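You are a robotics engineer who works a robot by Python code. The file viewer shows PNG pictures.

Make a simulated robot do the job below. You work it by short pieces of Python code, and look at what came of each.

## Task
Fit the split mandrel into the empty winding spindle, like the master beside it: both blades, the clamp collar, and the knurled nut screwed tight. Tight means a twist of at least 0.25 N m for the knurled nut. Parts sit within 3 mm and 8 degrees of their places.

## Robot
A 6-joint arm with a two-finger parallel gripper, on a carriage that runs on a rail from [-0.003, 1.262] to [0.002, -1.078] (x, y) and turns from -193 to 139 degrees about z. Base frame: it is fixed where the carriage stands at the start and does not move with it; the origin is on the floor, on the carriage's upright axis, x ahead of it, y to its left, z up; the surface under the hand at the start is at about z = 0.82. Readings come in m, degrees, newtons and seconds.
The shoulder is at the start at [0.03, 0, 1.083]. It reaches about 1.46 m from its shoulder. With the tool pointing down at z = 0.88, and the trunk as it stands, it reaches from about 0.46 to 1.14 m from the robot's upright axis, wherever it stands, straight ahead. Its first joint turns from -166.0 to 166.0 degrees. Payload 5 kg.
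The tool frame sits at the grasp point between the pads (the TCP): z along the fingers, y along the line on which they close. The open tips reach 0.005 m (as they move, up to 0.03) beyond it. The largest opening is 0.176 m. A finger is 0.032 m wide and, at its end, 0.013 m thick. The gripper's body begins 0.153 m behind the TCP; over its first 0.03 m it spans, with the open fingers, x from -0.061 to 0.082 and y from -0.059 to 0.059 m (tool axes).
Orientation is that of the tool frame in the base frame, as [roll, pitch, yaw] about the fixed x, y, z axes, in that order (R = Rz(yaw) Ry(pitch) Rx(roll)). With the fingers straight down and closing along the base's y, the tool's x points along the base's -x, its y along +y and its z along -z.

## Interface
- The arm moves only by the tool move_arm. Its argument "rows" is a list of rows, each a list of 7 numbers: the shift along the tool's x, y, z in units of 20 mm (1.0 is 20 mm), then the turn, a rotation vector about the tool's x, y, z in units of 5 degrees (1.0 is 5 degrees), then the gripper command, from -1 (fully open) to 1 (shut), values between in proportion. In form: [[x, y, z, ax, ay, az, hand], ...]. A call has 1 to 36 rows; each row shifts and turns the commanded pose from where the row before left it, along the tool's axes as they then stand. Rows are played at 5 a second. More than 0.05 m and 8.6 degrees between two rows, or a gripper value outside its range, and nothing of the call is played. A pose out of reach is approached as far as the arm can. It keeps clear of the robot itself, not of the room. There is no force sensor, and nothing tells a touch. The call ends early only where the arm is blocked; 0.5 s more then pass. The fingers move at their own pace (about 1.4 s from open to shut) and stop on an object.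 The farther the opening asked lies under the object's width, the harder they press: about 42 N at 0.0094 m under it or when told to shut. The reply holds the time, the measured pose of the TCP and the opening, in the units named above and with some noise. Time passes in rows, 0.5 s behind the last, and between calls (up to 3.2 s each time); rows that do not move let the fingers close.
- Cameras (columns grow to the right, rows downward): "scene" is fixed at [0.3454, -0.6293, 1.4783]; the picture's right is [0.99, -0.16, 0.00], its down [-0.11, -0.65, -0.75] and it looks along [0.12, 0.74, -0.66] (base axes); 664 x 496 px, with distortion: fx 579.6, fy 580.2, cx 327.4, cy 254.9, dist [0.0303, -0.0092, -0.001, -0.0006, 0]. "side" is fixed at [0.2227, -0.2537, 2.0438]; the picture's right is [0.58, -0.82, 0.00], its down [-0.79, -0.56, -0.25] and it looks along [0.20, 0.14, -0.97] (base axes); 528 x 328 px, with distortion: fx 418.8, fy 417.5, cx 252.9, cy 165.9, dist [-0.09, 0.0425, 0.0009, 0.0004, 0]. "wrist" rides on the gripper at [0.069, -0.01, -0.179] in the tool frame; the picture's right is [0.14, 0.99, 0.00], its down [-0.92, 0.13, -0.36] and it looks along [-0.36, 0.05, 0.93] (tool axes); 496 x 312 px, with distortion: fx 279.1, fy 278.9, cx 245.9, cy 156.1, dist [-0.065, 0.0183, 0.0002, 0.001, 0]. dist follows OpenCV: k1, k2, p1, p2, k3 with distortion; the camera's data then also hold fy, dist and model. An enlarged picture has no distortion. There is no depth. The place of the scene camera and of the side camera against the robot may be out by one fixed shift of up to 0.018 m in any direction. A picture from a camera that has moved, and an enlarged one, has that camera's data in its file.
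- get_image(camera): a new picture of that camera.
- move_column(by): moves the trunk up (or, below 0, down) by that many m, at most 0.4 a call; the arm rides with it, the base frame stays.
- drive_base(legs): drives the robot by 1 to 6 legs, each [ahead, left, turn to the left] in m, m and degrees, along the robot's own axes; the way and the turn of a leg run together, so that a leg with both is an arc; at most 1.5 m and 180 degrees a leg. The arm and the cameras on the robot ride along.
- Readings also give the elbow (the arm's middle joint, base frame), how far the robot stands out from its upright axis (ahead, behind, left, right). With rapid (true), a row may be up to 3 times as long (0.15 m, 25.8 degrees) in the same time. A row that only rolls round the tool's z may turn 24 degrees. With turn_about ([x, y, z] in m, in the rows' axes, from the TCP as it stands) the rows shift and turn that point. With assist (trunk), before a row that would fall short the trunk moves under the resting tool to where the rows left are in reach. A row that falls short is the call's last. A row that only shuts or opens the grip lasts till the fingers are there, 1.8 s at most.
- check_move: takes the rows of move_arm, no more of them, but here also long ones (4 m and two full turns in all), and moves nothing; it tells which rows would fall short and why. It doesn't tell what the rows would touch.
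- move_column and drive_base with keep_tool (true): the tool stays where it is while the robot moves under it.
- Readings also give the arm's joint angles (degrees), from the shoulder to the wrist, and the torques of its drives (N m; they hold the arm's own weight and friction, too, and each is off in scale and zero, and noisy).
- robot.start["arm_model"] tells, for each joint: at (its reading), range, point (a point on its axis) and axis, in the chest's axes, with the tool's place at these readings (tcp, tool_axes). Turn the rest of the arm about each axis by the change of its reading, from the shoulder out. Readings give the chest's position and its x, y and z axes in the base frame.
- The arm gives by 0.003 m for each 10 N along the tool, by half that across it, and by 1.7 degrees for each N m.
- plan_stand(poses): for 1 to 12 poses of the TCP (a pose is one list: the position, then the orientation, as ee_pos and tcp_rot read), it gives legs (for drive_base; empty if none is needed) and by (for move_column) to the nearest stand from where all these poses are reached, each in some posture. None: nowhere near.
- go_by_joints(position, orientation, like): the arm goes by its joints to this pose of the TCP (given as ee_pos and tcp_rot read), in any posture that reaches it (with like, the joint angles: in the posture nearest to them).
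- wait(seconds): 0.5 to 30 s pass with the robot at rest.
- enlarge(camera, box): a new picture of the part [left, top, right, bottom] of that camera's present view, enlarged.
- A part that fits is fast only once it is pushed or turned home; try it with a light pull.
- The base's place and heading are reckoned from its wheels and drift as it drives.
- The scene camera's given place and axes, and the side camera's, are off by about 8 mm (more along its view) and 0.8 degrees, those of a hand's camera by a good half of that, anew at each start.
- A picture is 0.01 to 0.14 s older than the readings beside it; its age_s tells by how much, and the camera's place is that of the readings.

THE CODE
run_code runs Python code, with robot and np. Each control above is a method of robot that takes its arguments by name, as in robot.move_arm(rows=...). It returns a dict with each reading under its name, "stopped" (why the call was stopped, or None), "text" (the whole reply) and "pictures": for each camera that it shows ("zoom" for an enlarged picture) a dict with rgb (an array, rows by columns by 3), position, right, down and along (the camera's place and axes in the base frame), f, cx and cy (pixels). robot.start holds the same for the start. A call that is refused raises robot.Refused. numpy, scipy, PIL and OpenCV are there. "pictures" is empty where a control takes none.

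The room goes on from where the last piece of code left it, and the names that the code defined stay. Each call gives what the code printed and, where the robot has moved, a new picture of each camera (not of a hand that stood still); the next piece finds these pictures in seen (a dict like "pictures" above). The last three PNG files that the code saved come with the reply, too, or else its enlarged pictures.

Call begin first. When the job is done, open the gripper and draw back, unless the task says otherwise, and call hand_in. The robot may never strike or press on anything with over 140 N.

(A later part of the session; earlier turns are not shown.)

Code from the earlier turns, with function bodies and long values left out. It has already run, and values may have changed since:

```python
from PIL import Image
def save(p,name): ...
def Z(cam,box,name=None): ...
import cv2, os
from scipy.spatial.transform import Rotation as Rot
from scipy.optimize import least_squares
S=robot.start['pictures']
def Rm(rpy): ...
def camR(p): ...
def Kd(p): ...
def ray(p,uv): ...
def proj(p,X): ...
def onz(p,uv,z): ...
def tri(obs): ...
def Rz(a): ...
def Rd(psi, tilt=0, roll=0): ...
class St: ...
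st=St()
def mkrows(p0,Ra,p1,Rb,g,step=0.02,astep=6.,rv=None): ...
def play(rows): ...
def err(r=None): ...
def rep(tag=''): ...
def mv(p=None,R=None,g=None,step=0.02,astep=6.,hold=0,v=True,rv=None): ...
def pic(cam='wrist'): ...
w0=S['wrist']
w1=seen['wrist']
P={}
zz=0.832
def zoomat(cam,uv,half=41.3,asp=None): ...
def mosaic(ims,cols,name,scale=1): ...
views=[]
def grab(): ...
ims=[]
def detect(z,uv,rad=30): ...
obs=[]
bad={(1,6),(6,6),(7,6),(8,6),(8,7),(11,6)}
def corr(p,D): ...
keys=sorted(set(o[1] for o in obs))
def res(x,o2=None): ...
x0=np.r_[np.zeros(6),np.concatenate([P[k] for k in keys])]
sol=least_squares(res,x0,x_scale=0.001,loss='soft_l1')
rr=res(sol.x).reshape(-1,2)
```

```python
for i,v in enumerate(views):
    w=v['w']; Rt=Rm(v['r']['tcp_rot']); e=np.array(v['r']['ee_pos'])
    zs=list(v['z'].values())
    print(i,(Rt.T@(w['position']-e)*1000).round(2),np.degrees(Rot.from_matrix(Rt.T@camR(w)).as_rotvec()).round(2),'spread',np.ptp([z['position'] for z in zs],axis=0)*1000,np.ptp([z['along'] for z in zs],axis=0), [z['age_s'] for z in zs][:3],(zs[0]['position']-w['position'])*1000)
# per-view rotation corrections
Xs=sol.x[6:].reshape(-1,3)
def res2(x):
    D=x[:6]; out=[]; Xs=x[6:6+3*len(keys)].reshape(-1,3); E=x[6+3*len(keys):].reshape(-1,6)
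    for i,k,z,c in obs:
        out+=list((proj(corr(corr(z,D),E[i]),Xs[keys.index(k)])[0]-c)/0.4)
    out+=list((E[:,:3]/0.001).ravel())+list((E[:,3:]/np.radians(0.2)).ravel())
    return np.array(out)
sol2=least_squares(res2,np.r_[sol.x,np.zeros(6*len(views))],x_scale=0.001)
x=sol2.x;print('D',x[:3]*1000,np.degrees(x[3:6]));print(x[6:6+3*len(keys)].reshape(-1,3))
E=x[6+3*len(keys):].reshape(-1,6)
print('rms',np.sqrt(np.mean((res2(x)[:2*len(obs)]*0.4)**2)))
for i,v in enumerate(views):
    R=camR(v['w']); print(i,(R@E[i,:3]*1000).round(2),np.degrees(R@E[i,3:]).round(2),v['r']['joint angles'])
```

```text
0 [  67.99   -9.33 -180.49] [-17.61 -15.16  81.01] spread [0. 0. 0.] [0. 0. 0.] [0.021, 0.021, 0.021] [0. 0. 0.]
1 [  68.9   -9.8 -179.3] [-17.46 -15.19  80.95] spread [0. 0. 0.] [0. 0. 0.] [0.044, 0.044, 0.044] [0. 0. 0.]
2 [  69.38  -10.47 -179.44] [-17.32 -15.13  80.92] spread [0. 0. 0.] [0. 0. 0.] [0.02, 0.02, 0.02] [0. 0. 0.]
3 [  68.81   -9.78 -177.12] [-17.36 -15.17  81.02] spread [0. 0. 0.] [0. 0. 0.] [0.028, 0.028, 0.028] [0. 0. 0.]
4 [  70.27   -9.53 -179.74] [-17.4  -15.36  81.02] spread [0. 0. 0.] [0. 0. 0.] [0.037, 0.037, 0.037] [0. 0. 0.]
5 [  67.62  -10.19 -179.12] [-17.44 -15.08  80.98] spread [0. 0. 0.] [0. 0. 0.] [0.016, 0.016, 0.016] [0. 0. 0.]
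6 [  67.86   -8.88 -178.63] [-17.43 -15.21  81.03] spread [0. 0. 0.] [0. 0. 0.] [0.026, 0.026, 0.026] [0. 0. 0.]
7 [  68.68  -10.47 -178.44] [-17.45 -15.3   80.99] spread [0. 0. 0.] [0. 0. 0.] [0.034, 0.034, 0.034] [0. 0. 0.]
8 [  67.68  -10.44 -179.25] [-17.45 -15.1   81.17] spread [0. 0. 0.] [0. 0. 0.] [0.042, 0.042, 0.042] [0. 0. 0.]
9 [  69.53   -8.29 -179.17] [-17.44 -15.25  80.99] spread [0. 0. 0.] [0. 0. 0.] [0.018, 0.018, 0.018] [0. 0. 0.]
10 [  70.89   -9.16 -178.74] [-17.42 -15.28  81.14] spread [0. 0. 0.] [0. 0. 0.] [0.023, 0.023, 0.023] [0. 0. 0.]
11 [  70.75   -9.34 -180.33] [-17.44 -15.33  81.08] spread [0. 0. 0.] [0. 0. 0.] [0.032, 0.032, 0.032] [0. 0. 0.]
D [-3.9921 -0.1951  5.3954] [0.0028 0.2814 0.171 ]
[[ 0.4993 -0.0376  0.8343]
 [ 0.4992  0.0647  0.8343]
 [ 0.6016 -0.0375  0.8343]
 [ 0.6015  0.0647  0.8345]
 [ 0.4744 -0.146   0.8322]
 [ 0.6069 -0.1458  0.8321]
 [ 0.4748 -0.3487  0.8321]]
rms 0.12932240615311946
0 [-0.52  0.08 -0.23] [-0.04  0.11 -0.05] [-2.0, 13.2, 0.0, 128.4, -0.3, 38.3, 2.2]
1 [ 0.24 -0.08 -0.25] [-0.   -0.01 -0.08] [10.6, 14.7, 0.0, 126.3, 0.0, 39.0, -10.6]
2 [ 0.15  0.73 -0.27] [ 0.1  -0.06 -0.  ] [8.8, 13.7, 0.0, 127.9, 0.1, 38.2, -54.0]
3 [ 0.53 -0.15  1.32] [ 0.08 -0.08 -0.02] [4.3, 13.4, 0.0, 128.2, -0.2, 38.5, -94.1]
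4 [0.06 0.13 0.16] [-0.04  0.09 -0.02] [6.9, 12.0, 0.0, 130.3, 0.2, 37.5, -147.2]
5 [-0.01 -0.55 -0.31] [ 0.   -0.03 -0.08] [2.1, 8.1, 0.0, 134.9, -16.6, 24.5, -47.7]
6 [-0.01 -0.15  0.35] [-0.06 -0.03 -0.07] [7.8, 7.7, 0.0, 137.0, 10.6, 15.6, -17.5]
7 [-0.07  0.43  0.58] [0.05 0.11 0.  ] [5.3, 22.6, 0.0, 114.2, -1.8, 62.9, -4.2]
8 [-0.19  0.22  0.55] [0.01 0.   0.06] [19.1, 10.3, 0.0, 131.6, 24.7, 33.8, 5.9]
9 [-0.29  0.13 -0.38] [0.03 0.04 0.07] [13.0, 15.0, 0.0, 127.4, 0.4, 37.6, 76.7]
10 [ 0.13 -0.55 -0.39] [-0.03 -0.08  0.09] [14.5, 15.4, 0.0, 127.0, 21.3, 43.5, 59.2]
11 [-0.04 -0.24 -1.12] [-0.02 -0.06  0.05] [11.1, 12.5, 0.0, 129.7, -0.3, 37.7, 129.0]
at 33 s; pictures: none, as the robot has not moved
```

```python
def fromtool(z,e,Rt,M):
    q=dict(z); q['position']=e+Rt@M[:3]; R2=Rt@Rot.from_rotvec(M[3:6]).as_matrix(); q['right'],q['down'],q['along']=R2.T; return q
M0=np.r_[0.069,-0.01,-0.179,np.radians([-17.44,-15.22,81.02])]
def res3(x):
    out=[]; Xs=x[6:].reshape(-1,3)
    for i,k,z,c in obs:
        r=views[i]['r']
        out+=list(proj(fromtool(z,np.array(r['ee_pos']),Rm(r['tcp_rot']),x[:6]),Xs[keys.index(k)])[0]-c)
    return np.array(out)
s3=least_squares(res3,np.r_[M0,sol.x[6:]],x_scale=0.001); rr=res3(s3.x).reshape(-1,2)
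print(s3.x[:3]*1000,np.degrees(s3.x[3:6]),'rms',np.sqrt((rr**2).mean()))
for i in range(len(views)): print(i,np.mean([r for o,r in zip(obs,rr) if o[0]==i],axis=0))
print(st.r['ee_pos'],st.r['tcp_rot'])
for i in range(4):
    r=robot.wait(seconds=0.5); w=pic(); print(r['ee_pos'],r['tcp_rot'],w['position'],w['along'],r['joint angles'])
print(views[-1]['w']['position'])
```

```text
[  65.3251  -12.9709 -172.1073] [-17.4787 -14.8486  81.1682] rms 1.498734188903685
0 [0.8957 0.6438]
1 [-0.0336  0.1534]
2 [1.0017 0.3411]
3 [-2.5692 -0.7096]
4 [1.5539 2.1068]
5 [1.4405 0.4982]
6 [-1.1627  2.1498]
7 [-1.6988 -1.7064]
8 [-2.3863  0.6487]
9 [ 0.5107 -2.2855]
10 [0.541  0.3794]
11 [ 1.0304 -1.5371]
[0.5289, -0.0994, 1.0303] [179.8, 0.0, 40.1]
[0.5289, -0.0993, 1.0303] [179.8, 0.0, 40.1] [ 0.5766 -0.0461  1.2106] [-0.2422 -0.2714 -0.9315] [11.1, 12.5, 0.0, 129.7, -0.3, 37.7, 129.0]
[0.5289, -0.0993, 1.0303] [179.8, 0.0, 40.1] [ 0.5766 -0.0461  1.2106] [-0.2421 -0.2714 -0.9315] [11.1, 12.5, 0.0, 129.7, -0.3, 37.7, 129.0]
[0.5289, -0.0993, 1.0303] [179.8, 0.0, 40.1] [ 0.5766 -0.0461  1.2106] [-0.2421 -0.2714 -0.9315] [11.1, 12.5, 0.0, 129.7, -0.3, 37.7, 129.0]
[0.5289, -0.0993, 1.0303] [179.8, 0.0, 40.1] [ 0.5766 -0.0461  1.2106] [-0.2421 -0.2714 -0.9315] [11.1, 12.5, 0.0, 129.7, -0.3, 37.7, 129.0]
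[ 0.5766 -0.0462  1.2106]
at 35 s; pictures: scene, wrist, side
```

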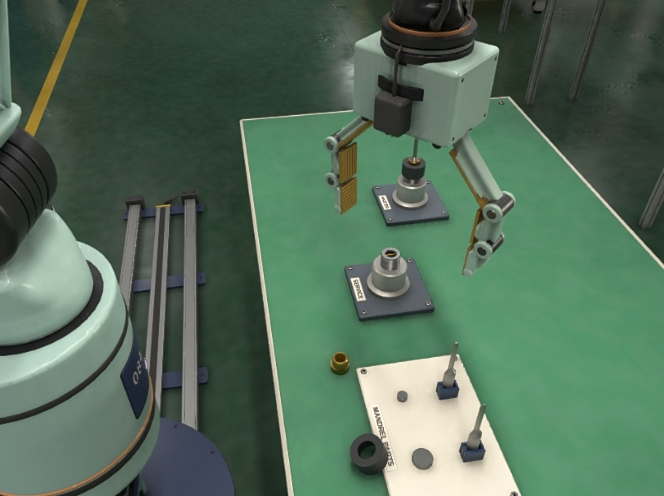

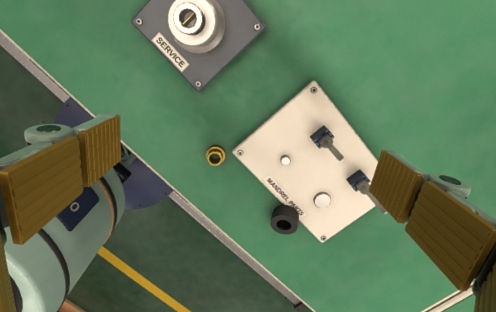

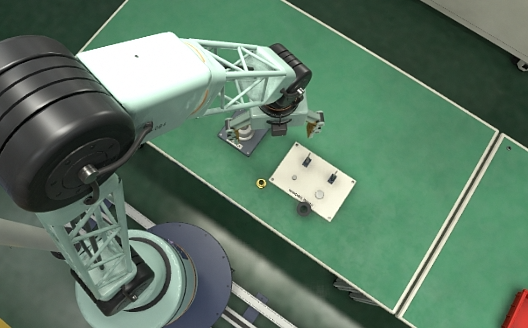

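```python
def toolpose(r,E=np.zeros(6)): return np.array(r['ee_pos'])+E[:3], Rot.from_rotvec(E[3:]).as_matrix()@Rm(r['tcp_rot'])
def fitall(x0=None):
    nv=len(views); nk=len(keys)
    def f(x):
        out=[]; Xs=x[6:6+3*nk].reshape(-1,3); E=x[6+3*nk:].reshape(-1,6)
        for i,k,z,c in obs:
            e,Rt=toolpose(views[i]['r'],E[i])
            out+=list((proj(fromtool(z,e,Rt,x[:6]),Xs[keys.index(k)])[0]-c)/0.25)
        return np.r_[out,(E[:,:3]/0.0003).ravel(),(E[:,3:]/np.radians(0.04)).ravel()]
    s=least_squares(f,np.r_[s3.x[:6],np.concatenate([P[k] for k in keys]),np.zeros(6*nv)],x_scale=0.001)
    cov=np.linalg.inv(s.jac.T@s.jac)
    print('mount',s.x[:3]*1000,np.degrees(s.x[3:6]),'sd',np.sqrt(np.diag(cov))[:3]*1000,np.degrees(np.sqrt(np.diag(cov))[3:6]),'px rms',np.sqrt(np.mean((s.fun[:2*len(obs)]*.25)**2)))
    return s.x[:6],s.x[6:6+3*nk].reshape(-1,3),s.x[6+3*nk:].reshape(-1,6)
MNT,Xs,E=fitall(); print(Xs); print(np.c_[E[:,:3]*1000,np.degrees(E[:,3:])].round(2))
for k,X in zip(keys,Xs): P[k]=X
P[6]=P[5]+P[7]-P[4]
for v,e in zip(views,E): v['E']=e
def fix(z,r=None,E=np.zeros(6)):
    e,Rt=toolpose(r or st.r,E); q=fromtool(z,e,Rt,MNT); q['e']=e; q['Rt']=Rt; return q
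def wz(X,half=41.3,E=np.zeros(6)):
    w=fix(WP,None,E); uv=proj(w,X)[0]; return fix(zoomat('wrist',uv,half),None,E)
WP={k:v for k,v in w0.items()}
def refine(verbose=True):
    # pose of the tool from the screws in sight
    ob=[]; w=fix(WP)
    for k,X in P.items():
        uv=proj(w,X)[0]; Xc=(X-w['position'])@camR(w)
        if Xc[2]>0 and 10<uv[0]<486 and 10<uv[1]<302 and abs(Xc[0]/Xc[2])<1.1:
            z=fix(zoomat('wrist',uv)); u=proj(z,X)[0]
            sc=0.38/Xc[2]
            z2=dict(z); z2['rgb']=cv2.resize(z['rgb'],None,fx=1/sc,fy=1/sc,interpolation=cv2.INTER_AREA)
            fx=z2['rgb'].shape[1]/z['rgb'].shape[1]; fy=z2['rgb'].shape[0]/z['rgb'].shape[0]
            c,s,n=detect(z2,(u+.5)/sc-.5,rad=10)
            if c is not None and s>0.15 and 90<n<260: ob.append((k,z,(c+.5)*sc-.5))
    def f(E):
        out=[]
        for k,z,c in ob: out+=list((proj(fix(z,None,E),P[k])[0]-c)/0.35)
        return np.r_[out,E[:3]/0.0003,E[3:]/np.radians(0.04)]
    s=least_squares(f,np.zeros(6),x_scale=0.001,loss='soft_l1')
    if verbose: print(' refine',[o[0] for o in ob],(s.x[:3]*1000).round(2),np.degrees(s.x[3:]).round(2),'res',np.abs(s.fun[:2*len(ob)]*.35).max().round(1) if ob else None)
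    return s.x
SP=np.mean([P[k] for k in range(4)],axis=0); print(SP)
sv=[]
mv([0.55,-0.05,1.03],Rd(-90),hold=1)
for p,R in [([0.55,0.014,0.96],Rd(-90)),([0.55,0.014,0.96],Rd(0)),([0.55+0.065,0.027,0.96],Rd(0))]:
    mv(p,R,hold=4); E_=refine(); sv.append(wz([SP[0],SP[1],0.895],half=45,E=E_))
mosaic([z['rgb'] for z in sv],2,'m.png')
```

```text
mount [  66.5809  -13.2919 -171.6833] [-17.6603 -14.9766  81.1144] sd [0.217  0.1683 0.6524] [0.026  0.0279 0.0839] px rms 0.14883589526793473
[[ 0.4991 -0.0381  0.8355]
 [ 0.4989  0.0632  0.8355]
 [ 0.6004 -0.0379  0.8355]
 [ 0.6002  0.0633  0.8356]
 [ 0.4744 -0.1455  0.8334]
 [ 0.6056 -0.1452  0.8335]
 [ 0.4746 -0.347   0.8323]]
[[-0.04  0.19  0.82  0.01 -0.   -0.03]
 [ 0.06  0.03 -0.05  0.    0.   -0.01]
 [-0.08  0.21  0.01 -0.01 -0.    0.11]
 [ 0.41 -0.01 -0.7  -0.01 -0.03 -0.01]
 [-0.4  -0.25  0.83  0.02  0.04 -0.03]
 [-0.17  0.25 -0.54  0.    0.02 -0.03]
 [ 0.42 -0.09  0.2  -0.01 -0.03 -0.02]
 [-0.37 -0.48 -0.46 -0.02  0.03  0.03]
 [-0.34 -0.53  0.37  0.01  0.01 -0.03]
 [ 0.1   0.45 -0.21  0.01 -0.    0.08]
 [ 0.05 -0.02 -0.39 -0.01 -0.02 -0.03]
 [ 0.38  0.24  0.12 -0.02 -0.02 -0.03]]
[0.5496 0.0126 0.8355]
 pos [0.5504, -0.0484, 1.0297] err [ 0.4  1.6 -0.3] [-0.2 -0.   0.3] gap 0.1761 j [5.2, 13.6, 0.0, 128.2, -0.4, 38.2, 84.7] tq [0.42, -27.95, 2.27, -9.66, -0.23, 0.45, 0.08]
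 pos [0.5491, 0.0155, 0.9585] err [-0.9  1.5 -1.5] [-0.1 -0.   0.2] gap 0.1761 j [-1.8, 19.0, 0.0, 132.2, -0.3, 28.8, 91.9] tq [0.98, -30.22, 2.73, -7.37, 0.0, 0.53, 0.0]
 refine [0, 1, 2, 3, 4, 5] [ 0.12 -1.05  1.1 ] [-0.02 -0.04 -0.05] res 0.5
 pos [0.5495, 0.0159, 0.9596] err [-0.5  1.9 -0.4] [ 0.3 -0.1  0.3] gap 0.1761 j [-1.6, 18.9, 0.0, 132.2, 0.4, 28.8, 0.9] tq [0.79, -30.94, 2.64, -7.8, -0.09, 0.44, 0.1]
 refine [0, 1, 2, 3, 4] [ 0.71 -0.65  0.62] [-0.05 -0.   -0.01] res 0.3
 pos [0.6151, 0.0296, 0.9595] err [ 0.1  2.6 -0.5] [ 0.3 -0.1  0.3] gap 0.1761 j [-2.7, 22.8, 0.0, 124.4, 0.4, 32.6, 2.1] tq [0.73, -34.8, 2.4, -8.05, 0.03, 0.39, -0.01]
 refine [2, 3, 5] [ 0.14 -1.38  0.75] [-0.04 -0.   -0.01] res 0.2
at 45 s; pictures: scene, wrist, side, m.png
```

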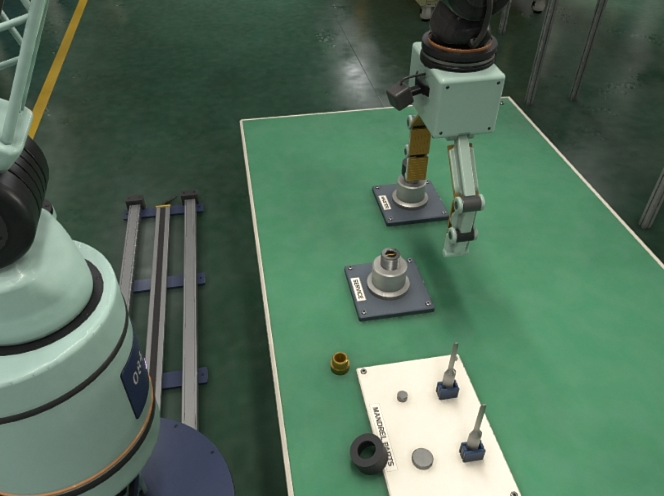

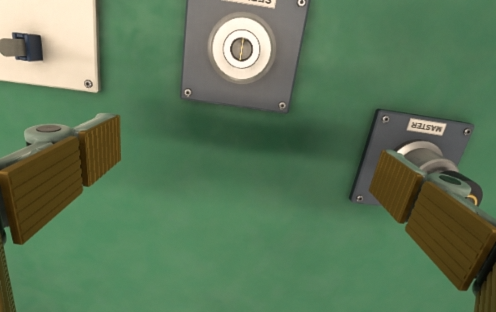

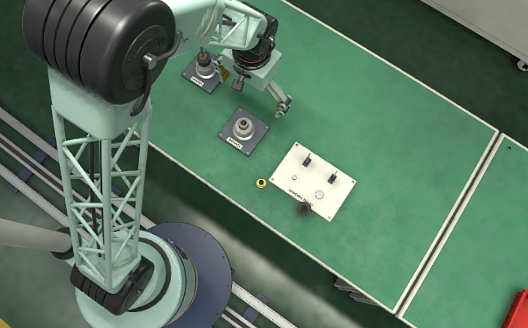

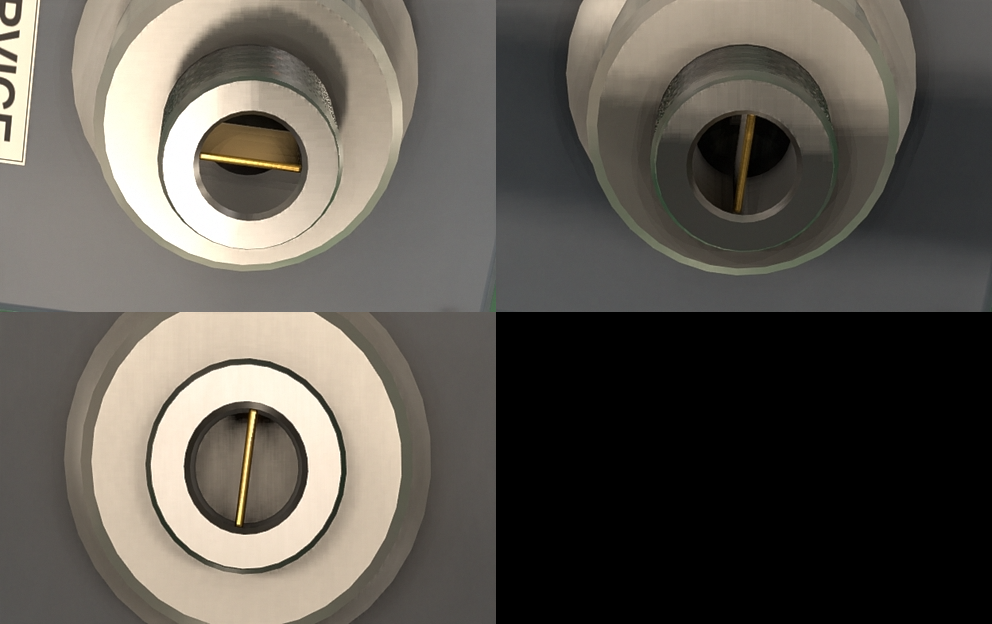

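```python
def screwobs():
    ob=[]; w=fix(WP)
    for k,X in P.items():
        uv=proj(w,X)[0]; Xc=(X-w['position'])@camR(w)
        if Xc[2]>0 and 10<uv[0]<486 and 10<uv[1]<302 and abs(Xc[0]/Xc[2])<1.1:
            z=fix(zoomat('wrist',uv)); u=proj(z,X)[0]
            sc=0.38/Xc[2]
            z2=dict(z); z2['rgb']=cv2.resize(z['rgb'],None,fx=1/sc,fy=1/sc,interpolation=cv2.INTER_AREA)
            c,s,n=detect(z2,(u+.5)/sc-.5,rad=11)
            if c is not None and s>0.15 and 90<n<260: ob.append((k,z,(c+.5)*sc-.5))
    return ob
def refine(verbose=True,store=True):
    ob=screwobs()
    def f(E):
        out=[]
        for k,z,c in ob: out+=list((proj(fix(z,None,E),P[k])[0]-c)/0.35)
        return np.r_[out,E[:3]/0.0006,E[3:]/np.radians(0.05)]
    s=least_squares(f,np.zeros(6),x_scale=0.001,loss='soft_l1')
    rs_=np.abs(s.fun[:2*len(ob)]*.35).reshape(-1,2).max(1) if ob else np.array([0])
    if verbose: print(' refine',[o[0] for o in ob],(s.x[:3]*1000).round(2),np.degrees(s.x[3:]).round(2),'res',rs_.round(1))
    if store:
        views.append({'r':st.r,'E':s.x,'cmd':st.p.copy()})
        for (k,z,c),e in zip(ob,rs_):
            if e<3: z=dict(z); z.pop('rgb'); obs.append((len(views)-1,k,z,c))
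    st.E=s.x; st.vi=len(views)-1
    return s.x
refine(); sv[2]['vi']=st.vi
B1=np.array([0.578,-0.196,0.885]); B2=np.array([0.578,-0.283,0.885])
bv=[]
mv([0.58,-0.05,1.0],Rd(0),hold=0)
for p,R in [([0.60,-0.24,0.99],Rd(0,tilt=-15)),([0.578,-0.17,0.99],Rd(-90,tilt=-20)),([0.578,-0.31,0.99],Rd(90,tilt=-20))]:
    if R[1,0]<-0.5: mv([0.578,-0.24,1.02],Rd(0),v=False)
    mv(p,R,hold=4); E_=refine(); 
    for B in (B1,B2):
        z=wz(B,half=80,E=E_); z['vi']=st.vi; bv.append(z)
mosaic([z['rgb'] for z in bv],2,'m.png')
```

```text
refine [2, 3, 5] [ 0.14 -1.39  0.78] [-0.03 -0.   -0.  ] res [0.1 0.1 0.1]
 pos [0.5798, -0.049, 1.0] err [-0.2  1.   0. ] [ 0.6 -0.4  0.3] gap 0.1761 j [5.4, 17.6, 0.0, 126.7, 1.0, 35.5, -6.4] tq [1.45, -31.83, 1.74, -9.02, 0.4, 0.45, -0.3]
 pos [0.6006, -0.2379, 0.9922] err [0.6 2.1 2.2] [-0.1   0.1   0.27] gap 0.1761 j [26.2, 18.4, 0.0, 128.9, 19.2, 20.3, -43.8] tq [-0.05, -32.01, 2.35, -8.69, 0.13, -0.25, 0.16]
 refine [2, 5, 6] [-1.17  0.93  1.21] [ 0.05  0.01 -0.17] res [0.1 0.8 0.3]
 pos [0.5785, -0.1671, 0.9887] err [ 0.5  2.9 -1.3] [ 0.   -0.19  0.17] gap 0.1761 j [5.7, 19.9, 0.0, 128.2, -36.1, 35.1, 114.6] tq [0.92, -32.57, 2.47, -8.0, -0.79, 1.02, 0.03]
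 refine [4, 5, 6, 7] [-0.49 -0.59  0.93] [ 0.05  0.   -0.03] res [0.5 0.4 0.7 0.7]
 pos [0.5783, -0.3076, 0.9896] err [ 0.3  2.4 -0.4] [ 0.3  -0.09 -0.13] gap 0.1761 j [37.7, 28.8, 0.0, 110.7, 19.6, 54.7, -141.0] tq [0.44, -40.56, 2.71, -9.25, 0.71, 1.4, 0.09]
 refine [0, 1, 2, 3, 4, 5, 6, 7] [-1.14 -0.49  0.67] [ 0.01  0.01 -0.03] res [0.6 0.5 0.3 0.8 1.6 1.8 1.4 0.7]
at 61 s; pictures: scene, wrist, side, m.png
```

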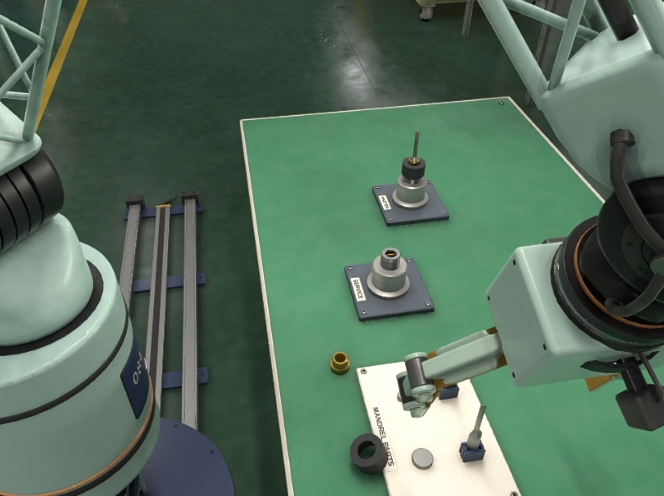

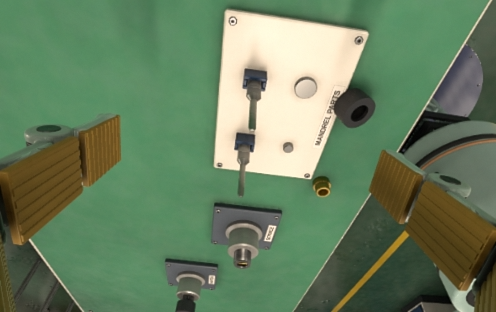

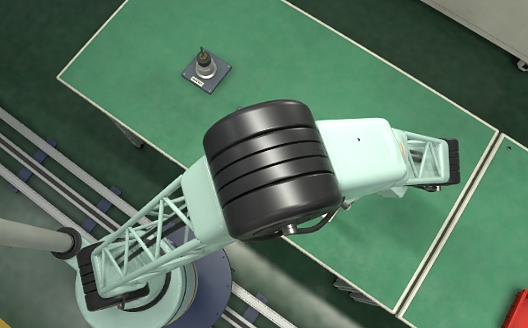

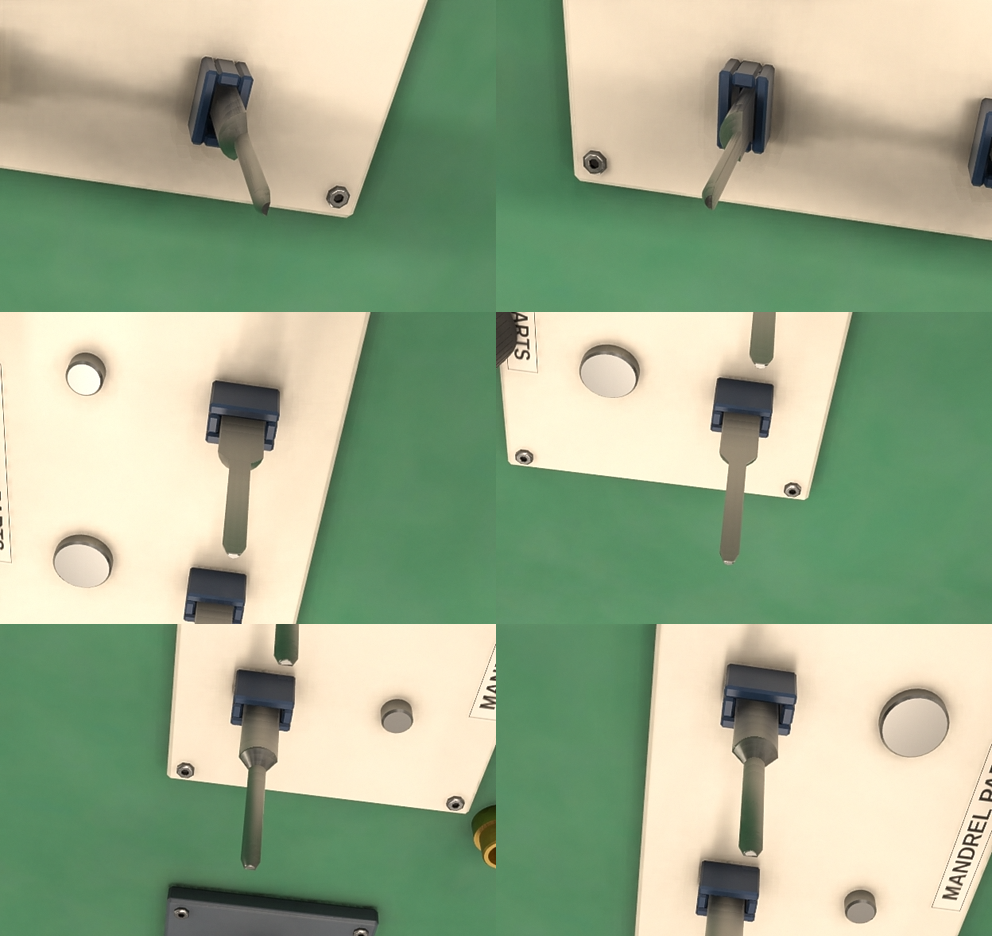

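```python
hb={}
for nm,B in (('1',B1),('2',B2)):
    for h,dz in (('lo',-0.025),('hi',0.025)):
        z=wz(B+[0,0,dz],E=st.E); z['vi']=st.vi; hb[nm+h]=z
mosaic([z['rgb'] for z in hb.values()],2,'m.png')
from scipy.sparse import lil_matrix
def fitall(constr=True):
    global MNT
    keys=sorted(P); nv=len(views); nk=len(keys)
    def f(x):
        out=[]; Xs=x[6:6+3*nk].reshape(-1,3); E=x[6+3*nk:].reshape(-1,6)
        Rm_=Rot.from_rotvec(x[3:6]).as_matrix(); cams=[]
        for i in range(nv):
            e,Rt=toolpose(views[i]['r'],E[i]); cams.append((e+Rt@x[:3],Rt@Rm_))
        for i,k,z,c in obs:
            o,R=cams[i]; X=(Xs[keys.index(k)]-o)@R
            out+=[(X[0]/X[2]*z['f']+z['cx']-c[0])/.3,(X[1]/X[2]*z['f']+z['cy']-c[1])/.3]
        ex=[(Xs[a,2]-Xs[b,2])/0.00005 for a,b in((0,1),(0,2),(0,3),(4,5),(4,6),(4,7))]
        return np.r_[out,(E[:,:3]/0.0006).ravel(),(E[:,3:]/np.radians(0.05)).ravel(),ex]
    s=least_squares(f,np.r_[MNT,np.concatenate([P[k] for k in keys]),np.concatenate([v['E'] for v in views])],x_scale=0.001,loss='soft_l1')
    cov=np.linalg.inv(s.jac.T@s.jac)
    print('mount',s.x[:3]*1000,np.degrees(s.x[3:6]),'sd',np.sqrt(np.diag(cov))[:3]*1000,np.degrees(np.sqrt(np.diag(cov))[3:6]),'px rms',np.sqrt(np.mean((s.fun[:2*len(obs)]*.3)**2)))
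    MNT=s.x[:6]
    for k,X in zip(keys,s.x[6:6+3*nk].reshape(-1,3)): P[k]=X; print(k,X)
    for v,e in zip(views,s.x[6+3*nk:].reshape(-1,6)): v['E']=e
    d=lambda a,b:round(np.linalg.norm(P[a]-P[b])*1000,2)
    print(d(0,1),d(2,3),d(0,2),d(1,3),d(4,5),d(6,7),d(4,7),d(5,6))
fitall()
for v in views: print(v['r']['ee_pos'],(v['E'][:3]*1000).round(2),np.degrees(v['E'][3:]).round(2))
```

```text
mount [  66.6185  -13.4407 -172.3431] [-17.6657 -14.9336  81.1301] sd [0.3095 0.2772 1.0774] [0.0326 0.0387 0.0859] px rms 0.1350633034837053
0 [ 0.4989 -0.0378  0.834 ]
1 [0.4987 0.0641 0.834 ]
2 [ 0.6008 -0.0376  0.834 ]
3 [0.6006 0.0643 0.834 ]
4 [ 0.4742 -0.1458  0.8319]
5 [ 0.606  -0.1455  0.8319]
6 [ 0.6065 -0.3473  0.8319]
7 [ 0.4746 -0.3475  0.8319]
101.86 101.87 101.89 101.89 131.87 131.85 201.78 201.82
[0.5495, 0.0165, 1.0303] [-0.08  0.68  0.83] [ 0.02  0.   -0.01]
[0.5601, -0.0984, 1.0302] [ 0.1  -0.05 -0.25] [-0.01  0.    0.01]
[0.5505, -0.0798, 1.0295] [ 0.02  0.14 -0.17] [-0.01 -0.01  0.13]
[0.5493, -0.0395, 1.0314] [ 0.71  0.11 -0.89] [ 0.01 -0.02  0.  ]
[0.5304, -0.0592, 1.0305] [-0.26 -0.23  0.71] [ 0.08  0.02 -0.04]
[0.56, -0.0591, 1.0501] [-0.06  0.3  -0.63] [ 0.    0.01 -0.01]
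[0.5789, -0.0583, 1.0499] [ 0.54 -0.02  0.06] [-0.01 -0.01 -0.01]
[0.5608, -0.0581, 1.0403] [-0.24 -0.38 -0.49] [-0.02  0.02  0.06]
[0.5505, -0.0975, 1.05] [-0.46 -0.61  0.24] [ 0.02  0.01 -0.02]
[0.5507, -0.1191, 1.0209] [ 0.17  0.61 -0.39] [-0.02  0.01  0.11]
[0.5502, -0.0492, 1.0307] [ 0.1   0.29 -0.46] [-0.   -0.01 -0.01]
[0.5289, -0.0994, 1.0303] [0.51 0.45 0.02] [-0.03 -0.   -0.02]
[0.6151, 0.0296, 0.9595] [ 0.42 -0.76  0.37] [-0.03 -0.01  0.01]
[0.6006, -0.2379, 0.9922] [-0.41  0.31  0.16] [ 0.06  0.01 -0.03]
[0.5785, -0.1671, 0.9887] [-0.28 -0.49  0.78] [ 0.01 -0.    0.02]
[0.5783, -0.3076, 0.9896] [-0.58 -0.52  0.23] [-0.12  0.06 -0.  ]
at 61 s; pictures: m.png
```

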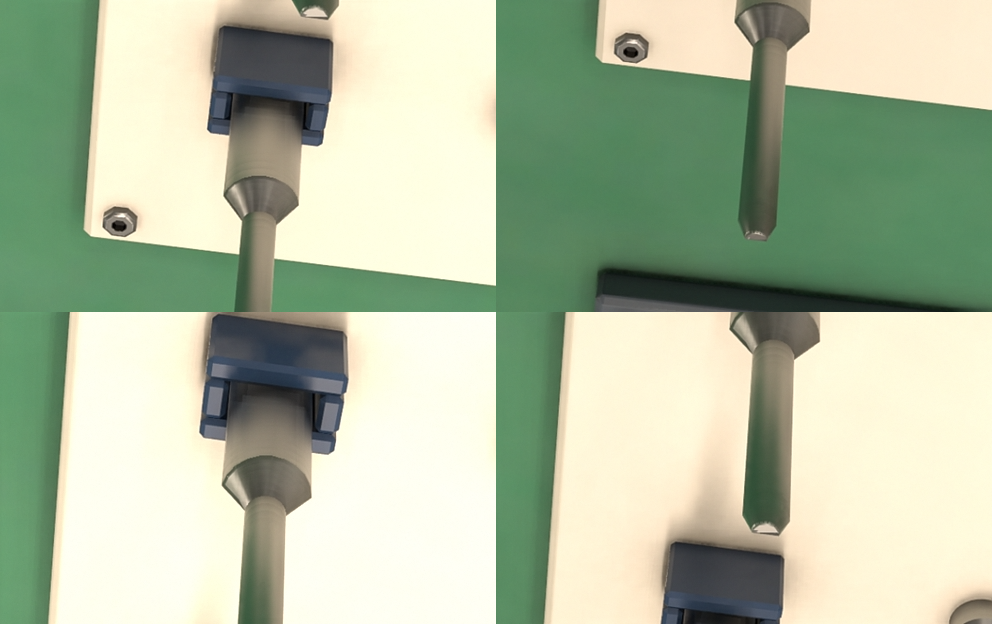

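```python
def rf(z): 
    v=views[z['vi']]; return fix(z,v['r'],v['E'])
bv=[rf(z) for z in bv]; hb={k:rf(z) for k,z in hb.items()}
T1,e=tri([(bv[0],(266,209)),(bv[2],(233,555-312)),(bv[4],(250,866-624))]); print(T1,e)
T2,e=tri([(bv[1],(709-496,206)),(bv[3],(728-496,562-312)),(bv[5],(750-496,854-624))]); print(T2,e)
def rect(z,O,a,b,ra,rb,ppm=8,grid=5,lab=True):
    # rectified picture: right=a, up=b ; ranges in mm
    u=np.arange(ra[0],ra[1],1/ppm); v=np.arange(rb[1],rb[0],-1/ppm)
    U,V=np.meshgrid(u,v); X=np.array(O)+U[...,None]*1e-3*np.array(a)+V[...,None]*1e-3*np.array(b)
    Xc=(X-z['position'])@camR(z)
    mx=(Xc[...,0]/Xc[...,2]*z['f']+z['cx']).astype(np.float32); my=(Xc[...,1]/Xc[...,2]*z['f']+z['cy']).astype(np.float32)
    im=cv2.remap(z['rgb'],mx,my,cv2.INTER_CUBIC)
    if grid:
        o=im.copy()
        for g in range(int(np.ceil(ra[0]/grid))*grid,int(ra[1]),grid):
            x=int(round((g-ra[0])*ppm)); cv2.line(o,(x,0),(x,o.shape[0]),(255,0,0) if g==0 else (0,255,255),1)
        for g in range(int(np.ceil(rb[0]/grid))*grid,int(rb[1]),grid):
            y=int(round((rb[1]-g)*ppm)); cv2.line(o,(0,y),(o.shape[1],y),(255,0,0) if g==0 else (0,255,255),1)
        im=cv2.addWeighted(im,.7,o,.3,0)
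        if lab:
            for g in range(int(np.ceil(ra[0]/grid))*grid,int(ra[1]),grid):
                cv2.putText(im,str(g),(int((g-ra[0])*ppm)+2,10),0,.35,(255,0,255),1)
            for g in range(int(np.ceil(rb[0]/grid))*grid,int(rb[1]),grid):
                cv2.putText(im,str(g),(0,int((rb[1]-g)*ppm)-2),0,.35,(255,0,255),1)
    return im
ex,ey,ez=np.eye(3)
ims=[rect(z,[T[0],T[1]+0.001,0.8],ex,ez,(-16,16),(25,135)) for z,T in ((bv[2],T1),(bv[4],T1),(bv[3],T2),(bv[5],T2))]
mosaic(ims,4,'m.png')
```

```text
[ 0.5753 -0.1975  0.93  ] [0.0005 0.0002 0.0004]
[ 0.5757 -0.2872  0.9305] [0.0009 0.0006 0.0004]
at 61 s; pictures: m.png
```

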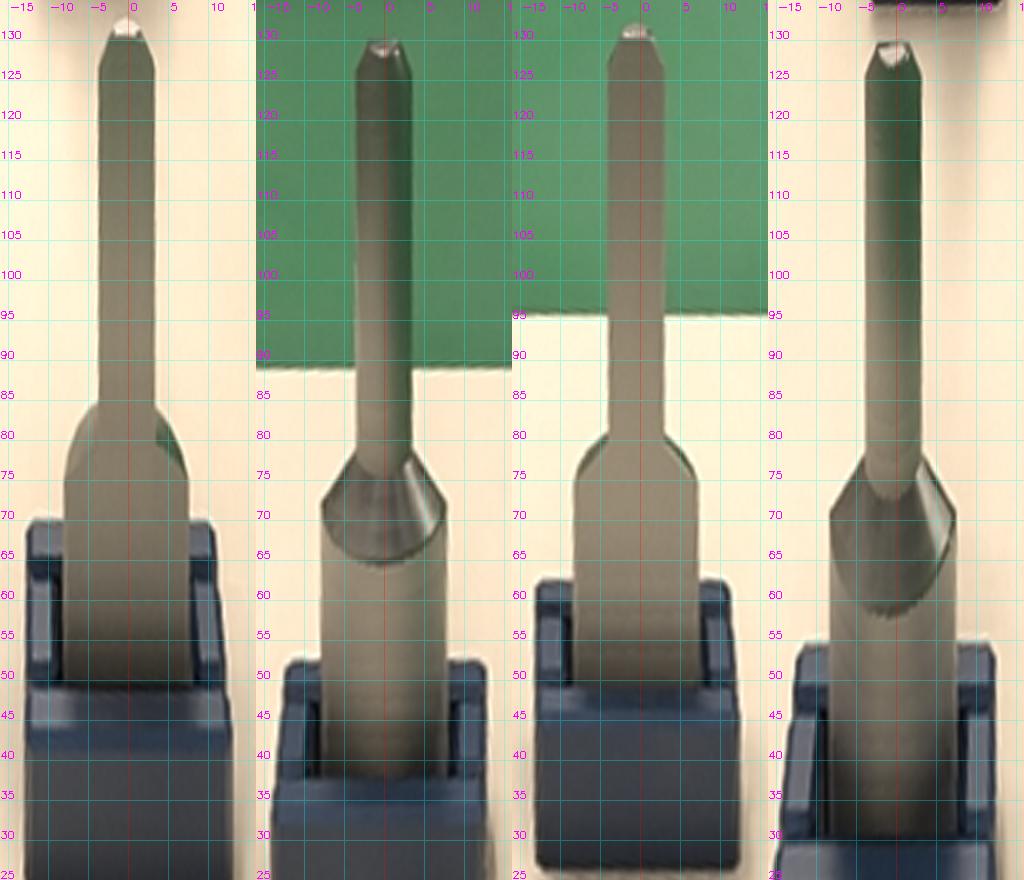

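```python
SP=np.mean([P[k] for k in range(4)],axis=0); print(SP)
mv([0.578,-0.2,1.03],Rd(90,tilt=-20),v=False)
mv([0.55,-0.02,0.97],Rd(90,tilt=-25),hold=4); refine()
s1=wz([SP[0],SP[1],0.875],half=75,E=st.E); s1['vi']=st.vi
s2=wz([SP[0],SP[1],0.897],E=st.E); s2['vi']=st.vi
mv([0.62,0.13,1.02],Rd(70,tilt=-25),hold=4); refine()
m1=wz([0.645,0.25,0.91],half=85,E=st.E); m1['vi']=st.vi
m2=wz([0.645,0.25,0.915],E=st.E); m2['vi']=st.vi
mosaic([s1['rgb'],s2['rgb'],m1['rgb'],m2['rgb']],2,'m.png')
```

```text
[0.5498 0.0132 0.834 ]
 pos [0.5506, -0.0186, 0.9704] err [0.6 1.4 0.4] [-0.3  -0.09  0.06] gap 0.1761 j [16.8, 21.9, 0.0, 130.4, 37.4, 41.3, -138.1] tq [1.04, -32.25, 2.67, -7.25, 0.89, 1.74, 0.07]
 refine [0, 1, 2, 3] [ 0.21  1.04 -0.19] [-0.02 -0.01 -0.13] res [0.2 0.2 0.1 0.2]
 pos [0.62, 0.1296, 1.0186] err [ 0.  -0.4 -1.4] [-0.12 -0.34 -0.07] gap 0.1761 j [0.2, 17.9, 0.0, 128.5, 46.3, 33.1, -109.5] tq [1.44, -30.93, 2.42, -8.61, 1.14, 1.05, 0.03]
 refine [] [0. 0. 0.] [0. 0. 0.] res [0]
at 68 s; pictures: scene, wrist, side, m.png
```

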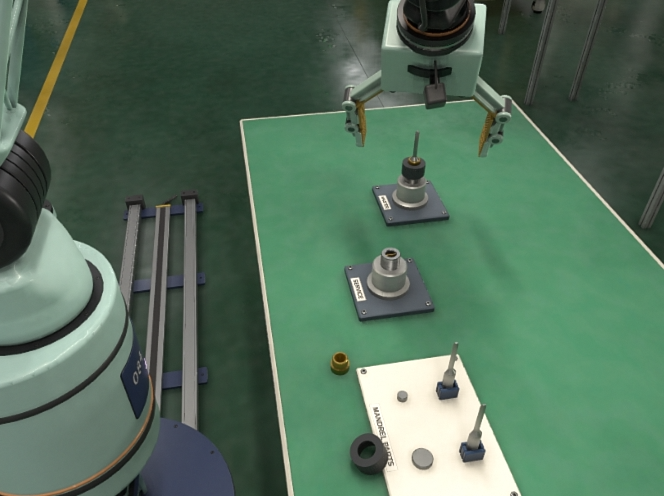

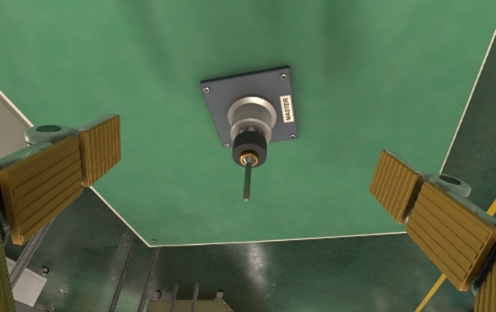

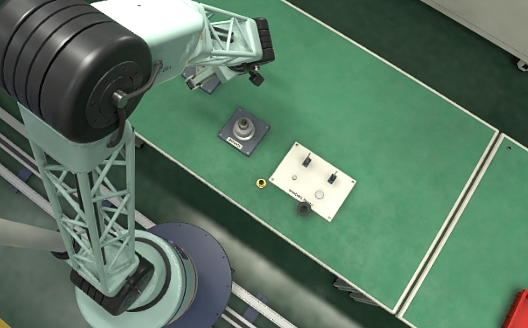

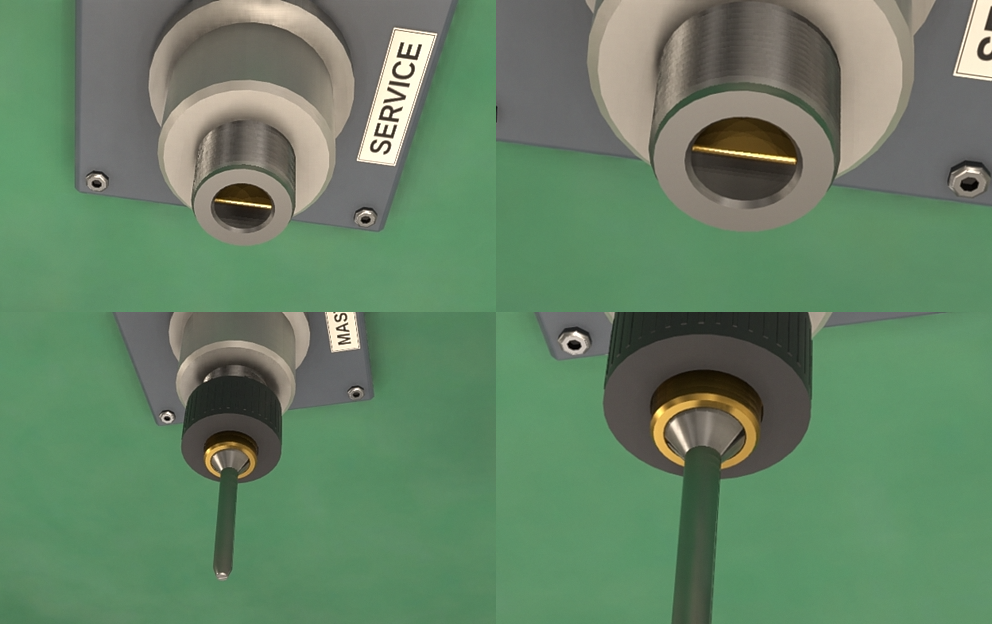

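```python
w=fix(seen['wrist'])
a=onz(m1,(166,105),0.834);b=onz(m1,(356,81),0.834);c=onz(w,(206,89),0.834);d=onz(w,(283,77),0.834)
print(a,b,c,d); MP=(a+b+c+d)/4; print(MP)
def circ(z,C,pts):
    # horizontal circle on the vertical axis through C
    def f(x): return [ (np.linalg.norm(onz(z,p,x[0])[:2]-C[:2])-x[1])*1000 for p in pts]
    s=least_squares(f,[0.9,0.012]); return s.x.round(4),np.abs(s.fun).max().round(2)
def circ_free(z,zz,pts):
    X=np.array([onz(z,p,zz)[:2] for p in pts])
    s=least_squares(lambda x:(np.linalg.norm(X-x[:2],axis=1)-x[2])*1000,np.r_[X.mean(0),0.01]); return s.x.round(4),np.abs(s.fun).max().round(2)
def facing(z,C):
    d=np.array(C)-z['position']; d[2]=0; d/=np.linalg.norm(d); return np.cross(d,ez)
mosaic([rect(s1,[SP[0],SP[1],0.8],facing(s1,SP),ez,(-35,35),(50,185),ppm=7),rect(m1,[MP[0],MP[1],0.8],facing(m1,MP),ez,(-35,35),(50,185),ppm=7)],2,'m.png')
mosaic([s2['rgb']],1,'m2.png',2)
mosaic([sv[2]['rgb']],1,'m3.png',2)
```

```text
[0.7    0.2828 0.834 ] [0.5979 0.2825 0.834 ] [0.6997 0.18   0.834 ] [0.5989 0.1813 0.834 ]
[0.6491 0.2316 0.834 ]
at 68 s; pictures: m.png, m2.png, m3.png
```

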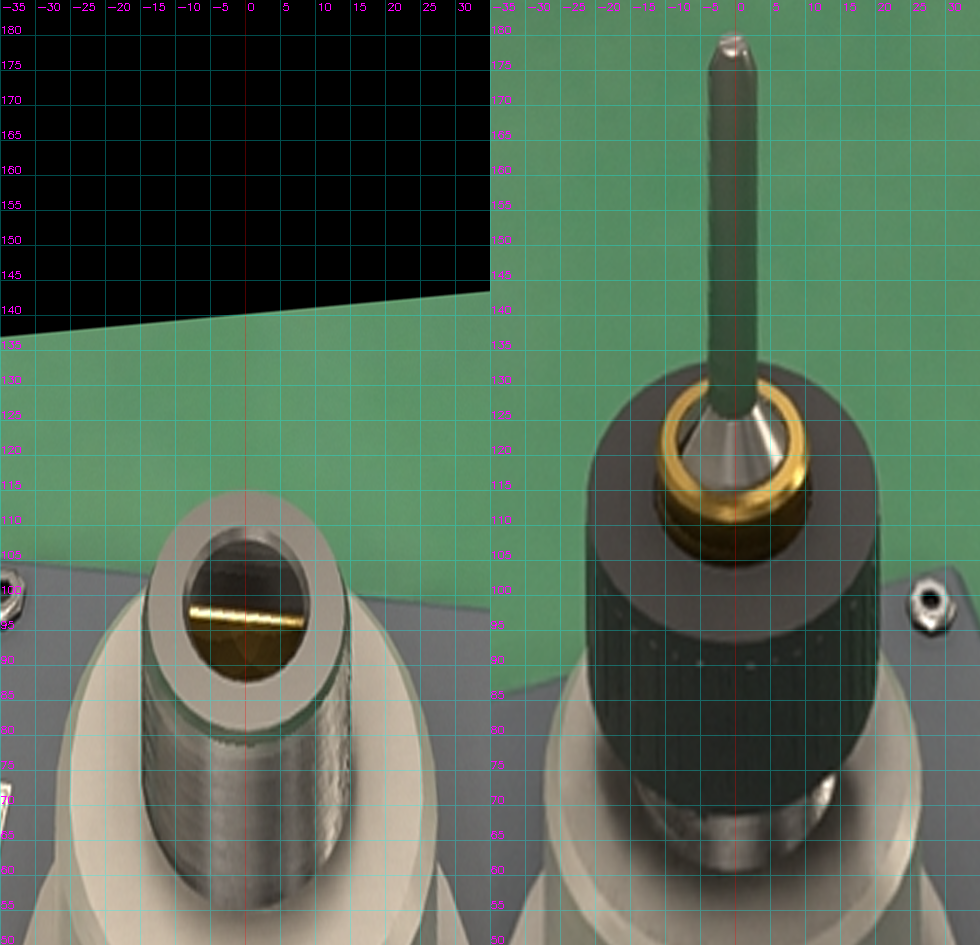

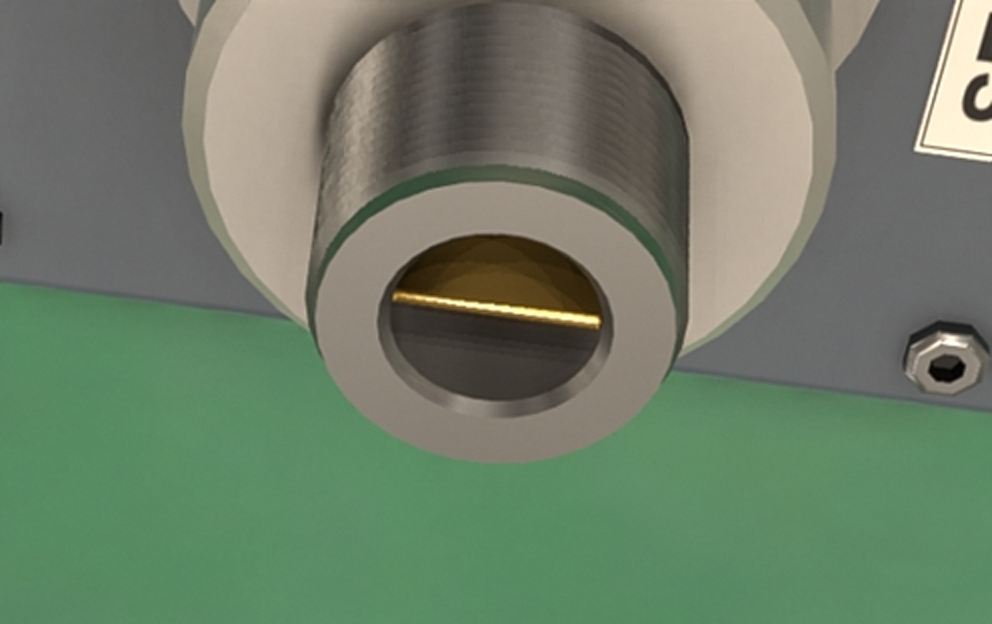

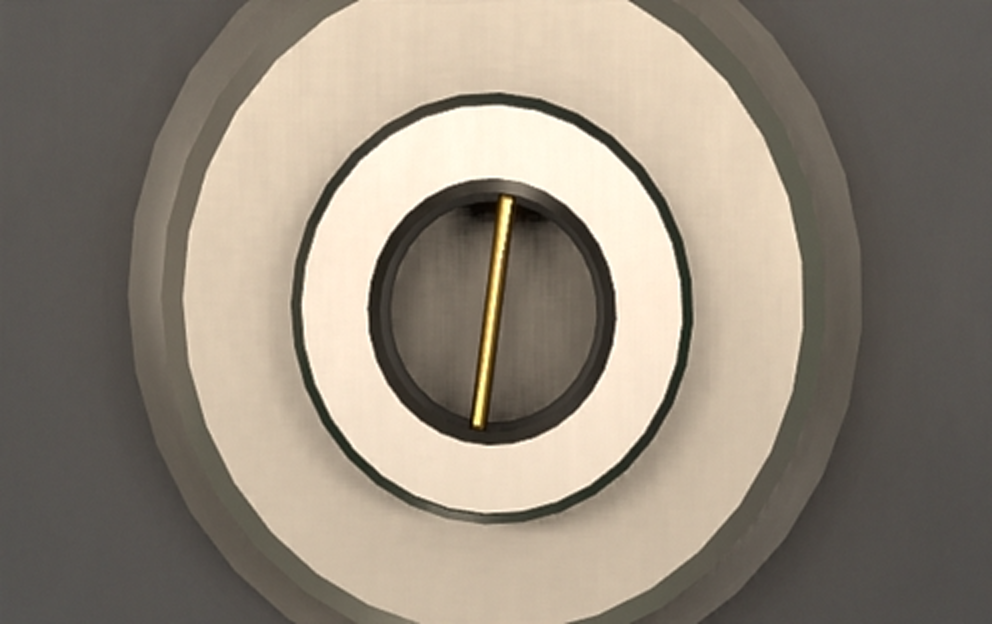

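```python
h=lambda pts:[((x+.5)/2-.5,(y+.5)/2-.5) for x,y in pts]
print('top face outer',circ(s2,SP,h([(315,310),(490,182),(677,318),(500,463)])))
print('top face inner',circ(s2,SP,h([(378,315),(495,234),(613,325),(495,417)])))
print('thread base',circ(s2,SP,h([(500,2),(688,130),(328,120)])))
t=rf(sv[2])
print(circ_free(t,0.898,h([(370,310),(495,179),(615,315),(490,444)])),circ_free(t,0.898,h([(302,305),(497,104),(681,315),(485,513)])),circ_free(t,0.897,h([(292,305),(497,93),(692,315),(485,523)])))
print('bore',circ_free(t,0.896,h([(382,310),(605,315)])),'floor',circ_free(t,0.878,h([(392,310),(596,315),(490,423),(497,200)])))
a,b=[onz(t,p,0.8965) for p in h([(507,198),(479,428)])]; print(a,b,np.degrees(np.arctan2(*(b-a)[1::-1])),(a+b)/2)
a,b=[onz(s2,p,0.8965) for p in h([(395,296),(600,322)])]; print(a,b,np.degrees(np.arctan2(*(a-b)[1::-1])),(a+b)/2)
print('divider top',tri([(t,h([(493,313)])[0]),(s2,h([(497,309)])[0])]))
print('master nut top',circ(m2,MP,[(604-496,400-312),(705-496,335-312),(811-496,405-312),(740-496,475-312)]))
print('master collar top',circ(m2,MP,[(652-496,432-312),(705-496,400-312),(756-496,437-312)]),'inner',circ(m2,MP,[(665-496,435-312),(705-496,408-312),(747-496,437-312)]))
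print('master nut hole',circ(m2,MP,[(650-496,410-312),(705-496,370-312),(763-496,412-312)]))
```

```text
top face outer (array([0.8994, 0.014 ]), np.float64(0.06))
top face inner (array([0.8994, 0.0091]), np.float64(0.06))
thread base (array([0.8774, 0.015 ]), np.float64(0.0))
(array([0.5497, 0.0132, 0.0091]), np.float64(0.04)) (array([0.5497, 0.0131, 0.0141]), np.float64(0.05)) (array([0.5497, 0.0132, 0.0149]), np.float64(0.02))
bore (array([0.5496, 0.0133, 0.0083]), np.float64(0.0)) floor (array([0.5498, 0.0132, 0.0083]), np.float64(0.08))
[0.5417 0.0132 0.8965] [0.5579 0.0133 0.8965] 0.4663134475779899 [0.5498 0.0132 0.8965]
[0.5577 0.0138 0.8965] [0.5416 0.0136 0.8965] 0.5457803675093651 [0.5497 0.0137 0.8965]
divider top (array([0.5497, 0.0132, 0.8971]), array([0., 0.]))
master nut top (array([0.9154, 0.0207]), np.float64(0.8))
master collar top (array([0.8905, 0.0315]), np.float64(8.73)) inner (array([0.8947, 0.0278]), np.float64(6.84))
master nut hole (array([0.8833, 0.0309]), np.float64(10.31))
at 68 s; pictures: none, as the robot has not moved
```

```python
SP=np.array([0.5497,0.0132,0.8994])
for k,(dx,dy) in zip(range(8,12),[(-1,-1),(-1,1),(1,-1),(1,1)]): P[k]=np.array([0.6491+dx*0.051,0.2318+dy*0.051,0.834])
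mv([0.60,0.12,1.05],Rd(70),hold=4); refine()
mv([0.60,0.13,1.05],Rd(0),hold=4); refine()
mv([0.62,0.13,1.05],Rd(0,tilt=10),hold=4); refine()
fitall()
SC=dict(S['scene'])
mv([0.66,0.0,1.12],Rd(0),hold=2)
so=[]
for k in P:
    uv=proj(SC,P[k])[0]
    if uv[1]<490:
        z=zoomat('scene',uv,55.3); so.append((k,z,proj(z,P[k])[0]))
mosaic([cv2.getRectSubPix(z['rgb'],(160,160),tuple(map(float,u))) for k,z,u in so],4,'m.png',1.5); print([s[0] for s in so], so[0][1]['f'])
```

```text
pos [0.6012, 0.1219, 1.0494] err [ 1.2  1.9 -0.6] [-0.01 -0.32  0.4 ] gap 0.1761 j [-12.1, 16.3, 0.0, 120.3, -0.1, 43.0, -58.2] tq [0.24, -31.52, 2.47, -10.21, -0.23, 0.38, 0.12]
 refine [1, 3, 8, 9, 10, 11] [-0.94 -0.32 -1.17] [-0.02  0.01 -0.26] res [0.6 1.9 2.4 1.3 1.3 0.4]
 pos [0.599, 0.1313, 1.0489] err [-1.   1.3 -1.1] [-0.3 -0.3 -0. ] gap 0.1761 j [-13.2, 16.5, 0.0, 120.1, -0.6, 43.2, 13.5] tq [0.8, -31.71, 2.46, -10.47, -0.07, 0.45, 0.04]
 refine [1, 2, 3, 5, 8, 9, 10] [ 1.2  -0.01 -0.97] [-0.12 -0.03  0.05] res [1.4 0.3 1.2 0.2 2.3 0.1 3.3]
 pos [0.6197, 0.1315, 1.0502] err [-0.3  1.5  0.2] [ 0.  -0.3  0.1] gap 0.1761 j [-11.5, 22.1, 0.0, 111.3, 2.3, 56.1, 10.0] tq [0.46, -35.85, 1.8, -10.64, 0.12, 1.19, 0.09]
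 refine [0, 1, 2, 3, 5, 8, 9, 10, 11] [ 0.01 -0.2  -2.17] [-0.06  0.   -0.11] res [0.6 1.3 0.6 1.3 1.  2.5 1.3 3.  0.9]
code14:23: RuntimeWarning: invalid value encountered in sqrt
  print('mount',s.x[:3]*1000,np.degrees(s.x[3:6]),'sd',np.sqrt(np.diag(cov))[:3]*1000,np.degrees(np.sqrt(np.diag(cov))[3:6]),'px rms',np.sqrt(np.mean((s.fun[:2*len(obs)]*.3)**2)))
mount [  66.5668  -13.4239 -171.809 ] [-17.6666 -14.9308  81.105 ] sd [0.2581 0.2449 0.8852] [0.0306 0.0334 0.0709] px rms 0.12685829806447996
0 [ 0.4989 -0.0379  0.8335]
1 [0.4987 0.064  0.8335]
2 [ 0.6008 -0.0376  0.8335]
3 [0.6006 0.0643 0.8335]
4 [ 0.4742 -0.1458  0.8315]
5 [ 0.6061 -0.1455  0.8315]
6 [ 0.6067 -0.3473  0.8315]
7 [ 0.4748 -0.3476  0.8314]
8 [0.5983 0.1821 0.8335]
9 [0.598  0.2839 0.8336]
10 [0.7145 0.199  0.7827]
11 [0.6999 0.2844 0.8331]
101.86 101.88 101.89 101.88 131.86 131.83 201.76 201.8
 pos [0.6596, 0.0022, 1.1197] err [-0.4  2.2 -0.3] [-0.1  0.1  0.1] gap 0.1761 j [-0.3, 16.2, 0.0, 110.0, -0.2, 53.8, 0.2] tq [-0.09, -33.13, 2.25, -12.95, -0.11, 0.63, 0.17]
[0, 1, 2, 3, 4, 5, 8, 9, 10, 11] 3468.5
at 77 s; pictures: scene, wrist, side, m.png
```

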